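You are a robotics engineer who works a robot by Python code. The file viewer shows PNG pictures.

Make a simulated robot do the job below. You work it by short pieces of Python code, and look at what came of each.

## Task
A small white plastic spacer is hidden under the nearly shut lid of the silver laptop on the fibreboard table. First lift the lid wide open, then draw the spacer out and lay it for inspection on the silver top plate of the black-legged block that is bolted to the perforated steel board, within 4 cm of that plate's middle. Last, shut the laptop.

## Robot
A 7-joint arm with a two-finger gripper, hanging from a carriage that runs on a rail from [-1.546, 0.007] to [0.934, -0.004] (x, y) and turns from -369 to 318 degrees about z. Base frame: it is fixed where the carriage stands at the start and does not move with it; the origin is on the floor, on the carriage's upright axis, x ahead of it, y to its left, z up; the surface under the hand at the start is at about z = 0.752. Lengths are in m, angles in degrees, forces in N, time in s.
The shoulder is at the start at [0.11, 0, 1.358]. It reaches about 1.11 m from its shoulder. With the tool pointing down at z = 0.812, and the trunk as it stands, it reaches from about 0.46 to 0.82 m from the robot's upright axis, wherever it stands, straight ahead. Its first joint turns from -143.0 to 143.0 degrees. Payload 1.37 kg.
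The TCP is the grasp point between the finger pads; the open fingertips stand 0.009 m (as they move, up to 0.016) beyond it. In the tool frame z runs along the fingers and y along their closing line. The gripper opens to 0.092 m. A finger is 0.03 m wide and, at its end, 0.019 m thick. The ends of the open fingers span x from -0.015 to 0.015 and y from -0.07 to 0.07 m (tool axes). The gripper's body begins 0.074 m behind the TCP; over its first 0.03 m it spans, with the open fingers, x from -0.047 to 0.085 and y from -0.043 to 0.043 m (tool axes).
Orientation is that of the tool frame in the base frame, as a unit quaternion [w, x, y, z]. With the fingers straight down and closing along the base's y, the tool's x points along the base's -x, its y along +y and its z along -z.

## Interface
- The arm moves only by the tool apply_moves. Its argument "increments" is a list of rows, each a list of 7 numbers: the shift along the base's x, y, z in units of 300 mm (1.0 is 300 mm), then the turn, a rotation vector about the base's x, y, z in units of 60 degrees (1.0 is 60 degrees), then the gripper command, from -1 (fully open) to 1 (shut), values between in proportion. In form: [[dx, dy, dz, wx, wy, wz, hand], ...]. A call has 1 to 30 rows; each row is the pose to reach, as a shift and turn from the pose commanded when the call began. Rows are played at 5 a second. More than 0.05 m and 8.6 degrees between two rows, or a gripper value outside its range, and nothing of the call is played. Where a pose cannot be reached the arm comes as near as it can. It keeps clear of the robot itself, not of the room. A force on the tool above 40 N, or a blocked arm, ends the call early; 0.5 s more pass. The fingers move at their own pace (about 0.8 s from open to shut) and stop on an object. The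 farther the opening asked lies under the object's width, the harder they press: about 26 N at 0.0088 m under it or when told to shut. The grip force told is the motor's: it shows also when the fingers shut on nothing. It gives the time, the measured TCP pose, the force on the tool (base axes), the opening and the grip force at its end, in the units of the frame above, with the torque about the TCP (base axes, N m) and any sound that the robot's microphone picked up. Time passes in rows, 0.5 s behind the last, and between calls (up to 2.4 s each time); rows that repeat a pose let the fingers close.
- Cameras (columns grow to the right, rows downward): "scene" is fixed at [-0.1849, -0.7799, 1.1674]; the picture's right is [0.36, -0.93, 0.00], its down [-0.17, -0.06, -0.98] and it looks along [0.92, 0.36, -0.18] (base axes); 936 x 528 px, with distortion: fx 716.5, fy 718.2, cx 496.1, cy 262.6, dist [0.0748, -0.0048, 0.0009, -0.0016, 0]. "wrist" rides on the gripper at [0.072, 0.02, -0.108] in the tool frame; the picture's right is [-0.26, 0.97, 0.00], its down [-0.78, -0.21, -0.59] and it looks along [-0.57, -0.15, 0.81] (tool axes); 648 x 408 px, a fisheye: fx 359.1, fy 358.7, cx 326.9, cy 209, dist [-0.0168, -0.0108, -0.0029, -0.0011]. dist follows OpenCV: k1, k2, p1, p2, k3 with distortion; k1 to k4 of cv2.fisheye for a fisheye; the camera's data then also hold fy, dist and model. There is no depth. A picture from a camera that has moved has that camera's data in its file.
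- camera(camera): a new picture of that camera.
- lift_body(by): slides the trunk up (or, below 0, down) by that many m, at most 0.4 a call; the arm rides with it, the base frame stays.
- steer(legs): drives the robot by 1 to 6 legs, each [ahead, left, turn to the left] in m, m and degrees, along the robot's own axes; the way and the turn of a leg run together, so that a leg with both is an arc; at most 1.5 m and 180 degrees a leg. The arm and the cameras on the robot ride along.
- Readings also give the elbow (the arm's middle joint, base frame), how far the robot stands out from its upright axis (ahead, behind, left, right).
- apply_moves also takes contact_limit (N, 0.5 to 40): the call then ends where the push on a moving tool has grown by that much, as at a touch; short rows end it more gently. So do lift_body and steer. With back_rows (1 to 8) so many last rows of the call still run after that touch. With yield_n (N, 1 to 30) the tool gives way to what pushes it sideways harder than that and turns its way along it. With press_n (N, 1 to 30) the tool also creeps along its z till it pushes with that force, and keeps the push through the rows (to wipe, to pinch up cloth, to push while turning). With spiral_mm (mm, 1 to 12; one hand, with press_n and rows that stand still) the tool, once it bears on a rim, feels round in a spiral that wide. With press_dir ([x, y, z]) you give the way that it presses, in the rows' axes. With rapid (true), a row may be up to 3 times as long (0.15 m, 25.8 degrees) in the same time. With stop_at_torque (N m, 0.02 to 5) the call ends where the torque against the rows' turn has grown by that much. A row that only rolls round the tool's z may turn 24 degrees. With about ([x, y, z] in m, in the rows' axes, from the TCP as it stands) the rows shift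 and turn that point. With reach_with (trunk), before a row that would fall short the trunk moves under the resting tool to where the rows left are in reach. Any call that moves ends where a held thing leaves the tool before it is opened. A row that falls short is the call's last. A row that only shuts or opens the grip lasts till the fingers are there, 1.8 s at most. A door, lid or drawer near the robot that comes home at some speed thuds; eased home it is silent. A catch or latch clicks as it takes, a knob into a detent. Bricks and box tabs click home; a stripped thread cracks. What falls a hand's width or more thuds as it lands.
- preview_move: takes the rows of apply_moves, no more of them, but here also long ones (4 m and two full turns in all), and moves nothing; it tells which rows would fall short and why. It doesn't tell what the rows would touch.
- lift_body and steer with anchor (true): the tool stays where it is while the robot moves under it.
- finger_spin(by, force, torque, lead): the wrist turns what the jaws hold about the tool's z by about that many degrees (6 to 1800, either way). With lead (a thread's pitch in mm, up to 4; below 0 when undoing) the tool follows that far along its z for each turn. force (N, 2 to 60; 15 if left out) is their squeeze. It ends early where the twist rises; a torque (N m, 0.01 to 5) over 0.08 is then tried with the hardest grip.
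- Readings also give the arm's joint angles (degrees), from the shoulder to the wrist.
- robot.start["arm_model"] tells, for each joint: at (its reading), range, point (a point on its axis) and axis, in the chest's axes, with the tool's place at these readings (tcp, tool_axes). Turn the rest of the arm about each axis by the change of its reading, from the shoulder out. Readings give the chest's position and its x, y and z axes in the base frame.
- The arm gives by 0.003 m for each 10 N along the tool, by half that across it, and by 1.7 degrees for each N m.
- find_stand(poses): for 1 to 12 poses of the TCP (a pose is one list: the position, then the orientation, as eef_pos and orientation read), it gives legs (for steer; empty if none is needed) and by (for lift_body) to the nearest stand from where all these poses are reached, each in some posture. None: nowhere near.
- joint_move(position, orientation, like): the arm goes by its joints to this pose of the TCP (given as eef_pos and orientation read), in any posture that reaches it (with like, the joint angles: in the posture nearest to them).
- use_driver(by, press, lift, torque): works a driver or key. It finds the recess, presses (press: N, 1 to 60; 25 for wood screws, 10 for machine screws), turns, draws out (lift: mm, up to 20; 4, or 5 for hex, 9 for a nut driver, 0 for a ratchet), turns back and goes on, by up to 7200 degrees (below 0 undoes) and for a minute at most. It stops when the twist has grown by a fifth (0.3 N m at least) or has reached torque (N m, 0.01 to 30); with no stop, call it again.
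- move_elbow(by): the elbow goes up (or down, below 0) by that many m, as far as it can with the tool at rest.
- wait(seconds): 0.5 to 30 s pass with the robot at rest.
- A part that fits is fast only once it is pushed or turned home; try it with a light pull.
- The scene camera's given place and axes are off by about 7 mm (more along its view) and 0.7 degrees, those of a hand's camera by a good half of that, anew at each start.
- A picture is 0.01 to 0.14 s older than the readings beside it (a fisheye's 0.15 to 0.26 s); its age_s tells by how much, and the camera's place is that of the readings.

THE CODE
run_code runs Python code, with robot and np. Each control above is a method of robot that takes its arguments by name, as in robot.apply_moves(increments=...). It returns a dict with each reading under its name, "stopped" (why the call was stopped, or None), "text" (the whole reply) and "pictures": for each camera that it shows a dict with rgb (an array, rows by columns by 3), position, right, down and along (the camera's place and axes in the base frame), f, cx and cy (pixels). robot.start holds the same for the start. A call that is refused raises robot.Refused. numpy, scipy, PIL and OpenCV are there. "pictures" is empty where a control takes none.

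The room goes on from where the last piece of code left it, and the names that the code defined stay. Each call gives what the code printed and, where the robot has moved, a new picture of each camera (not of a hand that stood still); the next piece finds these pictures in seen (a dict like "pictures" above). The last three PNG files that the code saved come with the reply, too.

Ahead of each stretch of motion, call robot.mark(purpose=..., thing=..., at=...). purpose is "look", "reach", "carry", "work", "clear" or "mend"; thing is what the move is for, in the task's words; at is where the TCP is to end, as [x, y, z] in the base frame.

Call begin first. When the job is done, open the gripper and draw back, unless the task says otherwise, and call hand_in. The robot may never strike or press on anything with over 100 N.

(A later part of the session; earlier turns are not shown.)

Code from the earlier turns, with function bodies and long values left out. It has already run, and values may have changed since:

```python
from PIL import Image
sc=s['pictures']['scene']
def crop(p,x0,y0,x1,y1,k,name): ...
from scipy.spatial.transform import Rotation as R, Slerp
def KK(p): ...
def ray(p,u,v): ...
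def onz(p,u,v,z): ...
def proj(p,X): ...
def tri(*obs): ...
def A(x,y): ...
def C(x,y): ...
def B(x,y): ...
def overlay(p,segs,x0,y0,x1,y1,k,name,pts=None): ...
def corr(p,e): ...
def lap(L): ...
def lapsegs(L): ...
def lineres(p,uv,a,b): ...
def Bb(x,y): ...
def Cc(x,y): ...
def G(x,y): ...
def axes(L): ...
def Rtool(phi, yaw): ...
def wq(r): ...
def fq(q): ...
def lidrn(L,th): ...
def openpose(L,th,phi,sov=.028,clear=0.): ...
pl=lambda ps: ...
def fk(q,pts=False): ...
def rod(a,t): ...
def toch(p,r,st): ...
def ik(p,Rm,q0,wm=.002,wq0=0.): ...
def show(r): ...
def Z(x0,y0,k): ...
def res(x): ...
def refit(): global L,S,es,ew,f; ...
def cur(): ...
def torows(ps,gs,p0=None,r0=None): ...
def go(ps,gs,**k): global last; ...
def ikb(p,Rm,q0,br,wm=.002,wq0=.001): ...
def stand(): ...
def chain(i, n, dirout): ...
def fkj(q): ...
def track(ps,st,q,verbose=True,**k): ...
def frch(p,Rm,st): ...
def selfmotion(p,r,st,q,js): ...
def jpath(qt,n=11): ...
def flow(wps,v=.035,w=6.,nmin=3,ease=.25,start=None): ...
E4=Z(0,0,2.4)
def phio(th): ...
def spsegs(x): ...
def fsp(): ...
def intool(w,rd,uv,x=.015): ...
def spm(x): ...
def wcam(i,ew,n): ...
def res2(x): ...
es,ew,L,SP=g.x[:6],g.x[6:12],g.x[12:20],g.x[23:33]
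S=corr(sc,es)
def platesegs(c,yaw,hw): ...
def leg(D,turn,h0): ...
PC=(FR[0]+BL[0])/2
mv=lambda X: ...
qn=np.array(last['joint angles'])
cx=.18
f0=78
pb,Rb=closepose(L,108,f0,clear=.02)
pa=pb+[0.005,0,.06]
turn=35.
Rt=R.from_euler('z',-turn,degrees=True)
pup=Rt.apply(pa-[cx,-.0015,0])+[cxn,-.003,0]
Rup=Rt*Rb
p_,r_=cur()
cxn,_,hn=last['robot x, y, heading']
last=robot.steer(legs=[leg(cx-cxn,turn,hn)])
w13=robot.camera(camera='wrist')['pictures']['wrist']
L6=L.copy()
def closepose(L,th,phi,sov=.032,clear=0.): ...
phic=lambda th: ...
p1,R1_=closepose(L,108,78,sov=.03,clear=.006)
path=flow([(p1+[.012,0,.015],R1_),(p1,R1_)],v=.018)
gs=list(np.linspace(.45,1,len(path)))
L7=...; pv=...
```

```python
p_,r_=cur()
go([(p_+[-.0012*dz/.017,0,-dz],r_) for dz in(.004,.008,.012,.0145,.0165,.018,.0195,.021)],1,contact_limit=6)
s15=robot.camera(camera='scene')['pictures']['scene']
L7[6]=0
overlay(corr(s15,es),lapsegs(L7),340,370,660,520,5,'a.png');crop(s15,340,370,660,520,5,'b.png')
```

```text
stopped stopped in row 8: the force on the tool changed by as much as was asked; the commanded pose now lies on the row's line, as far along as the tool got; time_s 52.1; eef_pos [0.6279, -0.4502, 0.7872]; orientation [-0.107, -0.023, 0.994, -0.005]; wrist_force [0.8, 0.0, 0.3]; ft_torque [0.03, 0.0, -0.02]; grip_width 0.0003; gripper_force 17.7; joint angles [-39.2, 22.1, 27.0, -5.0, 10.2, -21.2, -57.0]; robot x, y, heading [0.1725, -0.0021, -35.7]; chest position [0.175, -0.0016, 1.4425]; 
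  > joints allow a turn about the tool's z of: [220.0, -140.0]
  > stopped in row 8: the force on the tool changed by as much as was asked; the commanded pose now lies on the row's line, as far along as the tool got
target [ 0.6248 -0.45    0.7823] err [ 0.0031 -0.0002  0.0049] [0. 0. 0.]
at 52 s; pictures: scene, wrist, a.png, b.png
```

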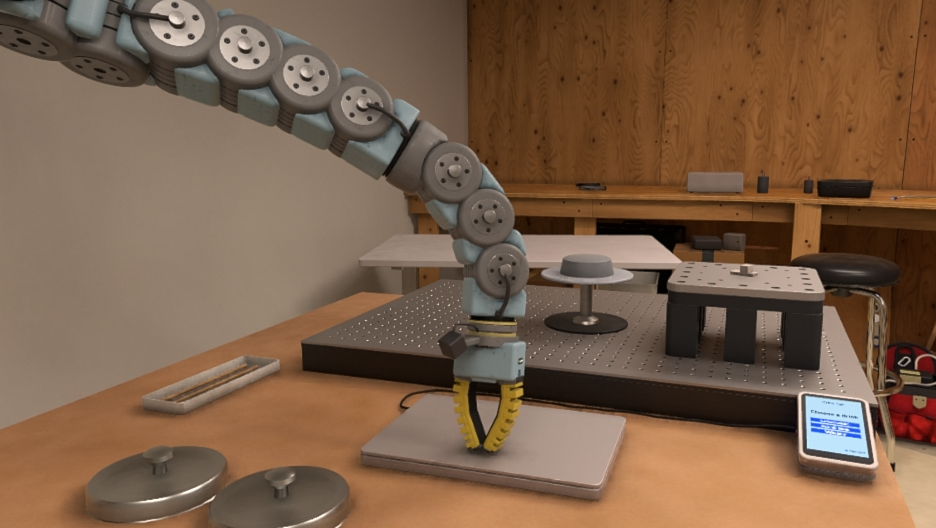

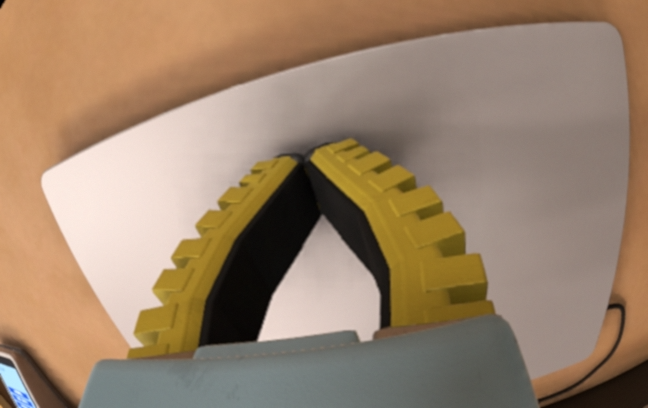

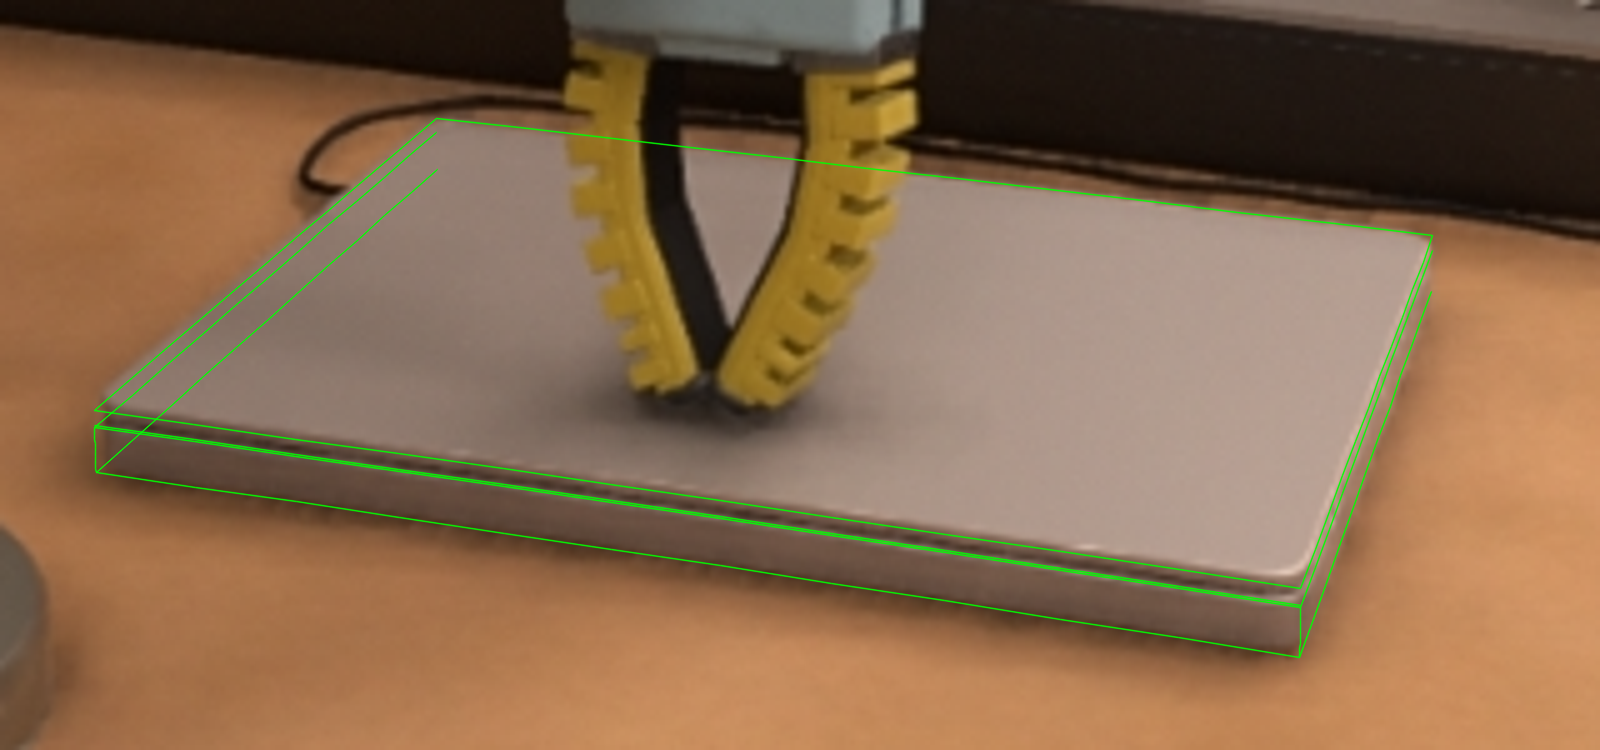

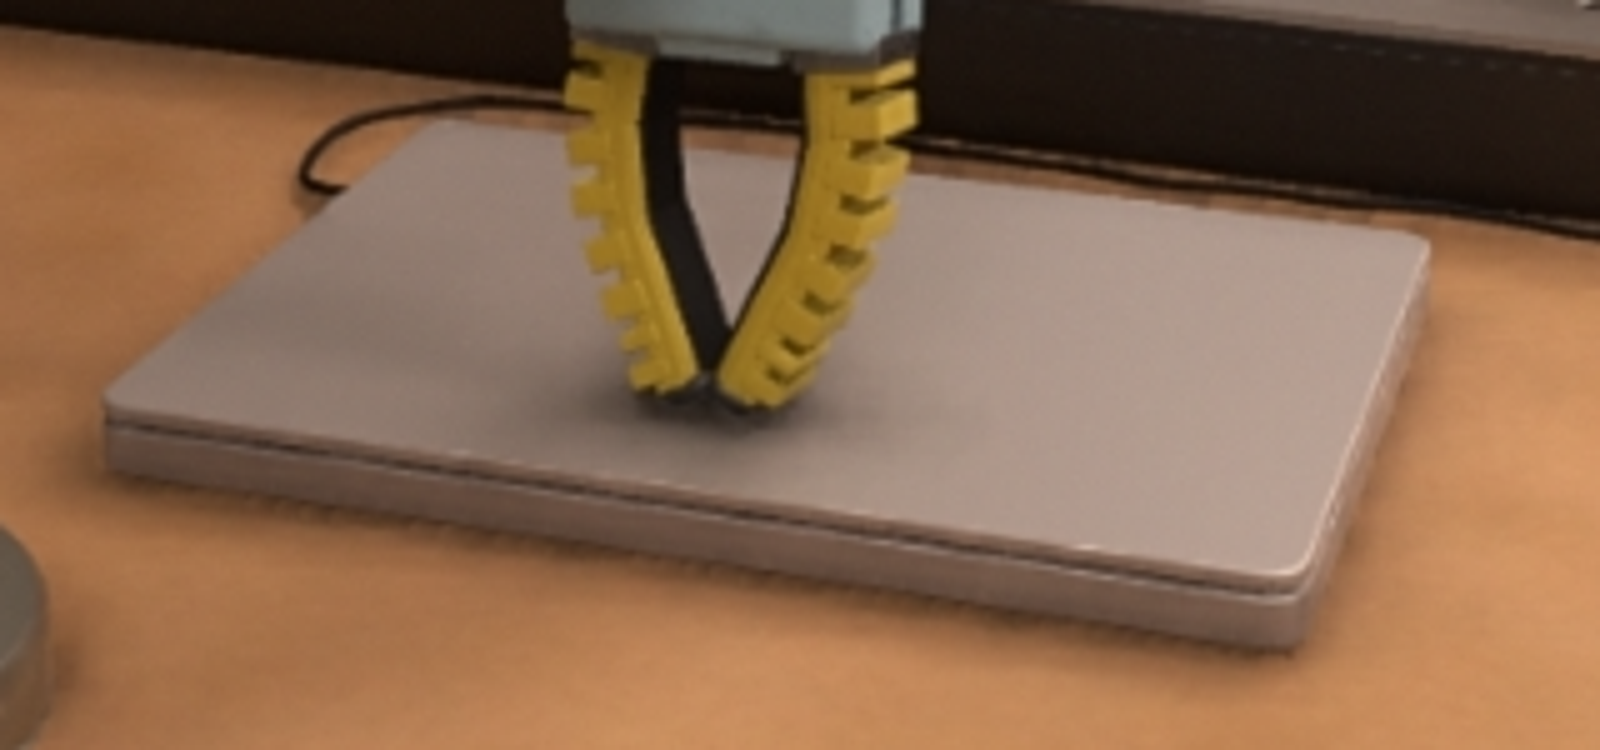

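```python
ims=[np.asarray(robot.camera(camera='scene')['pictures']['scene']['rgb']).astype(float) for _ in range(3)]
sm=dict(s15);sm['rgb']=np.mean(ims,0)
crop(sm,560,400,660,510,10,'a.png')
for th in(0,.5,1):
    L7[6]=np.radians(th);P=lap(L7)
    print(th,[round(lineres(S,uv,P['lFLo'],P['lFRo']),2) for uv in(A(460,453),A(1090,547))],[round(lineres(S,uv,P['lFLo'],P['lBLo']),2) for uv in(A(140,368),A(400,147))])
```

```text
0 [np.float64(-1.65), np.float64(-1.56)] [np.float64(-0.34), np.float64(-0.19)]
0.5 [np.float64(-0.34), np.float64(-0.18)] [np.float64(0.56), np.float64(-0.08)]
1 [np.float64(0.99), np.float64(1.21)] [np.float64(1.48), np.float64(0.03)]
at 52 s; pictures: a.png
```

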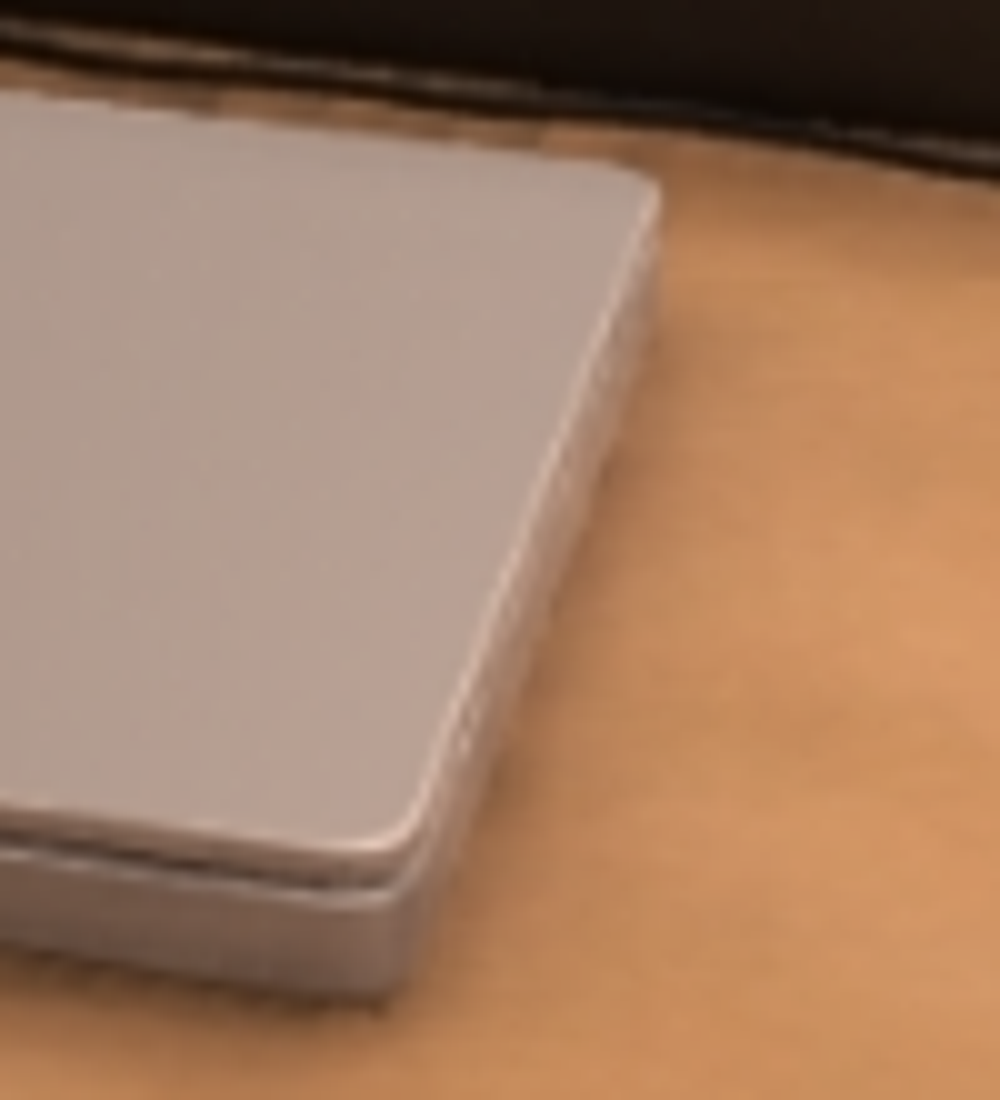

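```python
p_,r_=cur();pe=np.array([.645,-.50,.96])
path=flow([(p_+[.002,-.003,.03],r_),(pe,r_)],v=.03)
gs=list(np.interp(np.arange(len(path)),[1,6],[1,-1]))
pv=robot.preview_move(increments=torows(path,gs))['text'];print(pv)
qq,o=track(path,stand(),last['joint angles'],False,wm=.0001,wq0=.002);print(qq,o)
robot.mark(purpose='clear',thing='lid of the silver laptop',at=[float(v) for v in pe])
if pv.startswith('every row') and 'X' not in o and '1.00' not in o:
    go(path,gs)
    s16=robot.camera(camera='scene')['pictures']['scene']
    crop(s16,340,230,860,520,3,'a.png')
    d=np.abs(np.asarray(s16['rgb']).astype(int)-np.asarray(sc['rgb']).astype(int)).clip(0,85)*3
    Image.fromarray(d.astype(np.uint8)).save('b.png')
    Sb=Z(650,200,6)
    print('spacer rib top',tri((corr(s16,es),*Sb(580,391)),(corr(w13,ew),*E4(256,747))),'plate',PC)
```

```text
every row is in reach
[-44.  28.  35.  -3.  -6. -27. -63.] 0.77 0.83 0.88 0.93 0.96 0.98 0.98 0.97 0.97
stopped None; time_s 54.3; eef_pos [0.6438, -0.4988, 0.9583]; orientation [-0.108, -0.024, 0.994, -0.004]; wrist_force [0.3, 0.8, 0.1]; ft_torque [-0.03, 0.0, -0.04]; grip_width 0.0915; gripper_force 0.1; joint angles [-36.7, 33.2, 32.5, -7.9, -21.5, -23.0, -57.3]; robot x, y, heading [0.1725, -0.0021, -35.7]; chest position [0.1749, -0.0015, 1.4421]; 
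  > joints allow a turn about the tool's z of: [230.0, -130.0]
target [ 0.645 -0.5    0.96 ] err [-0.0012  0.0012 -0.0017] [0.1235 0.1171 0.1011]
spacer rib top (array([ 1.116 , -0.736 ,  0.9429]), [0.00048082508728709324, 0.00048082508728747807]) plate [ 1.1158 -0.7327  0.9257]
at 54 s; pictures: scene, wrist, a.png, b.png
```

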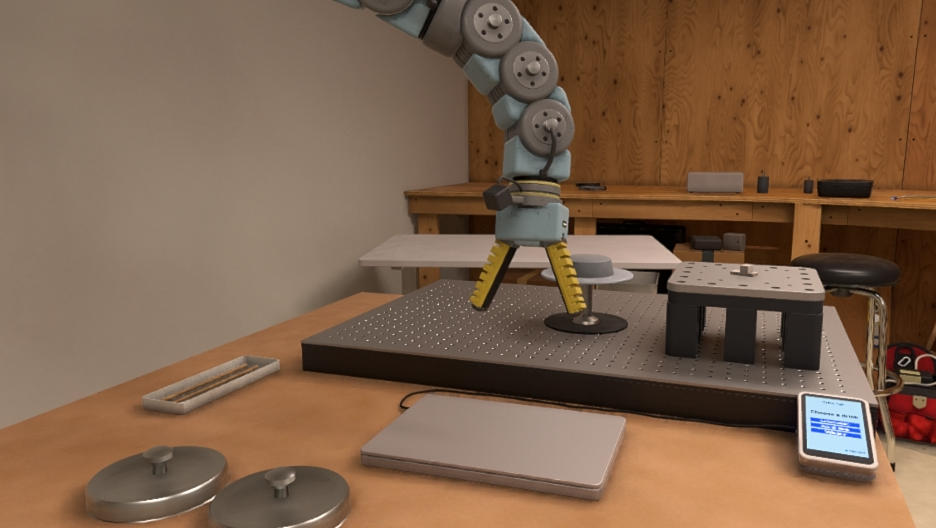

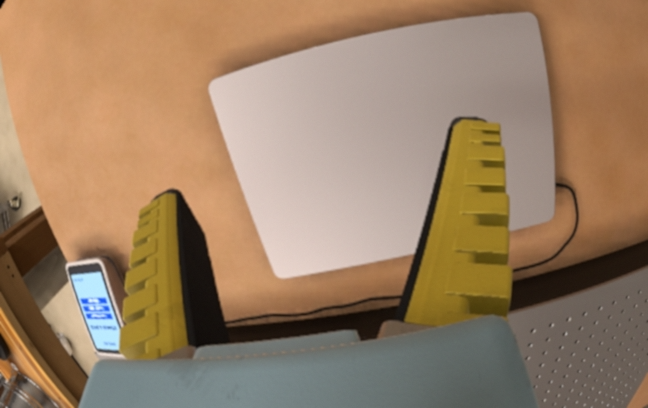

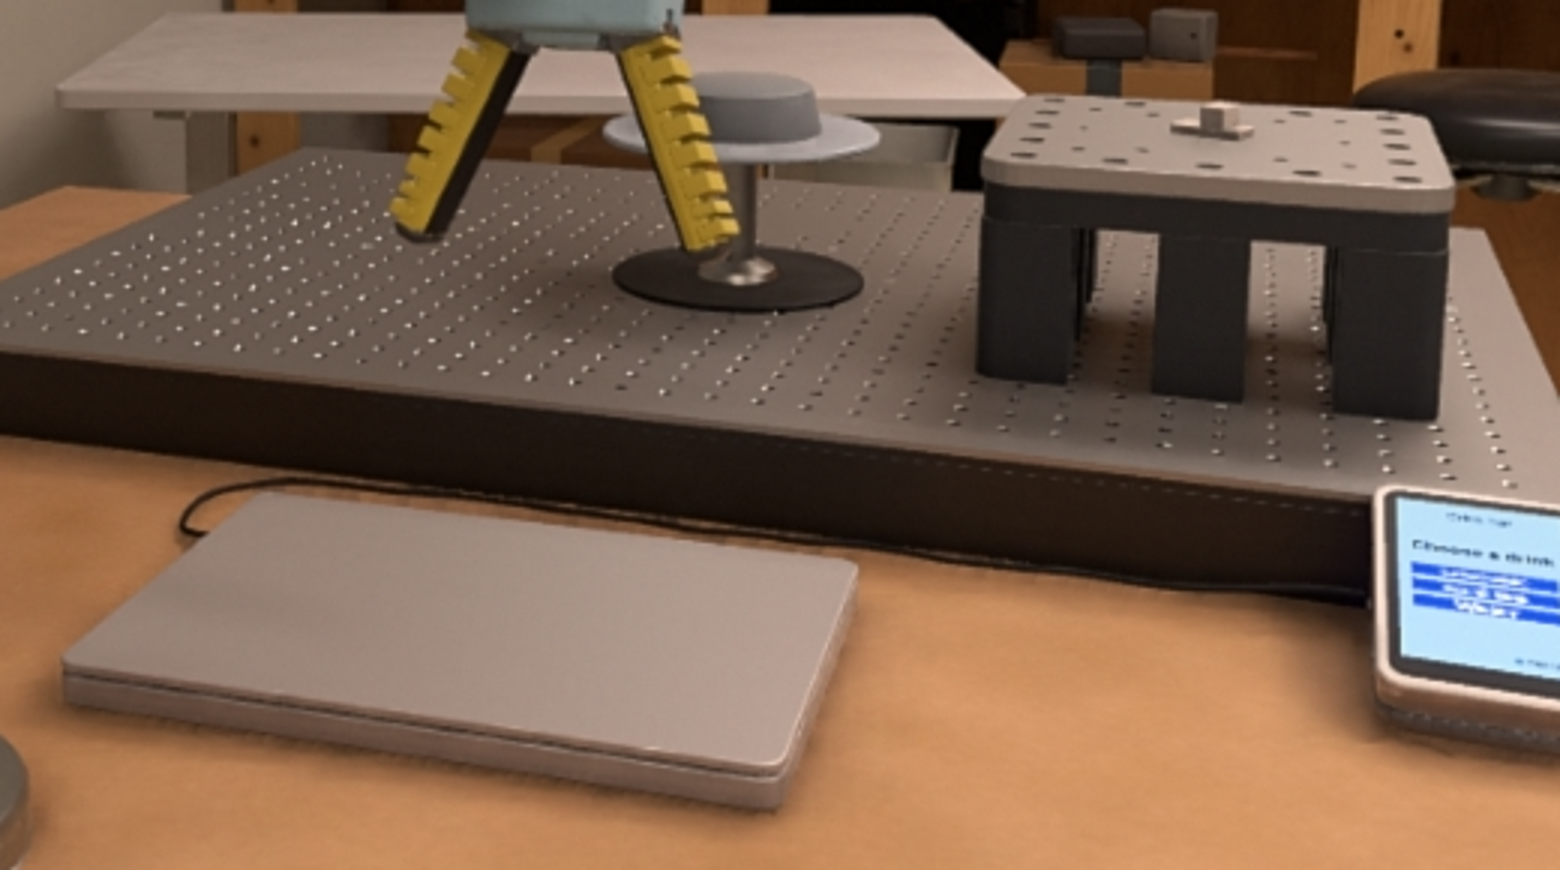

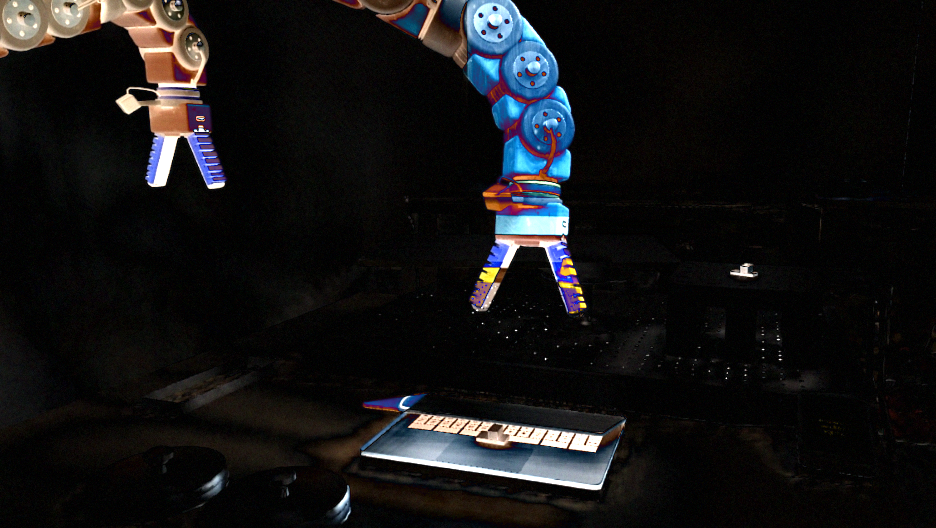

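Request:
hand_in()

```text
Handed in.
```

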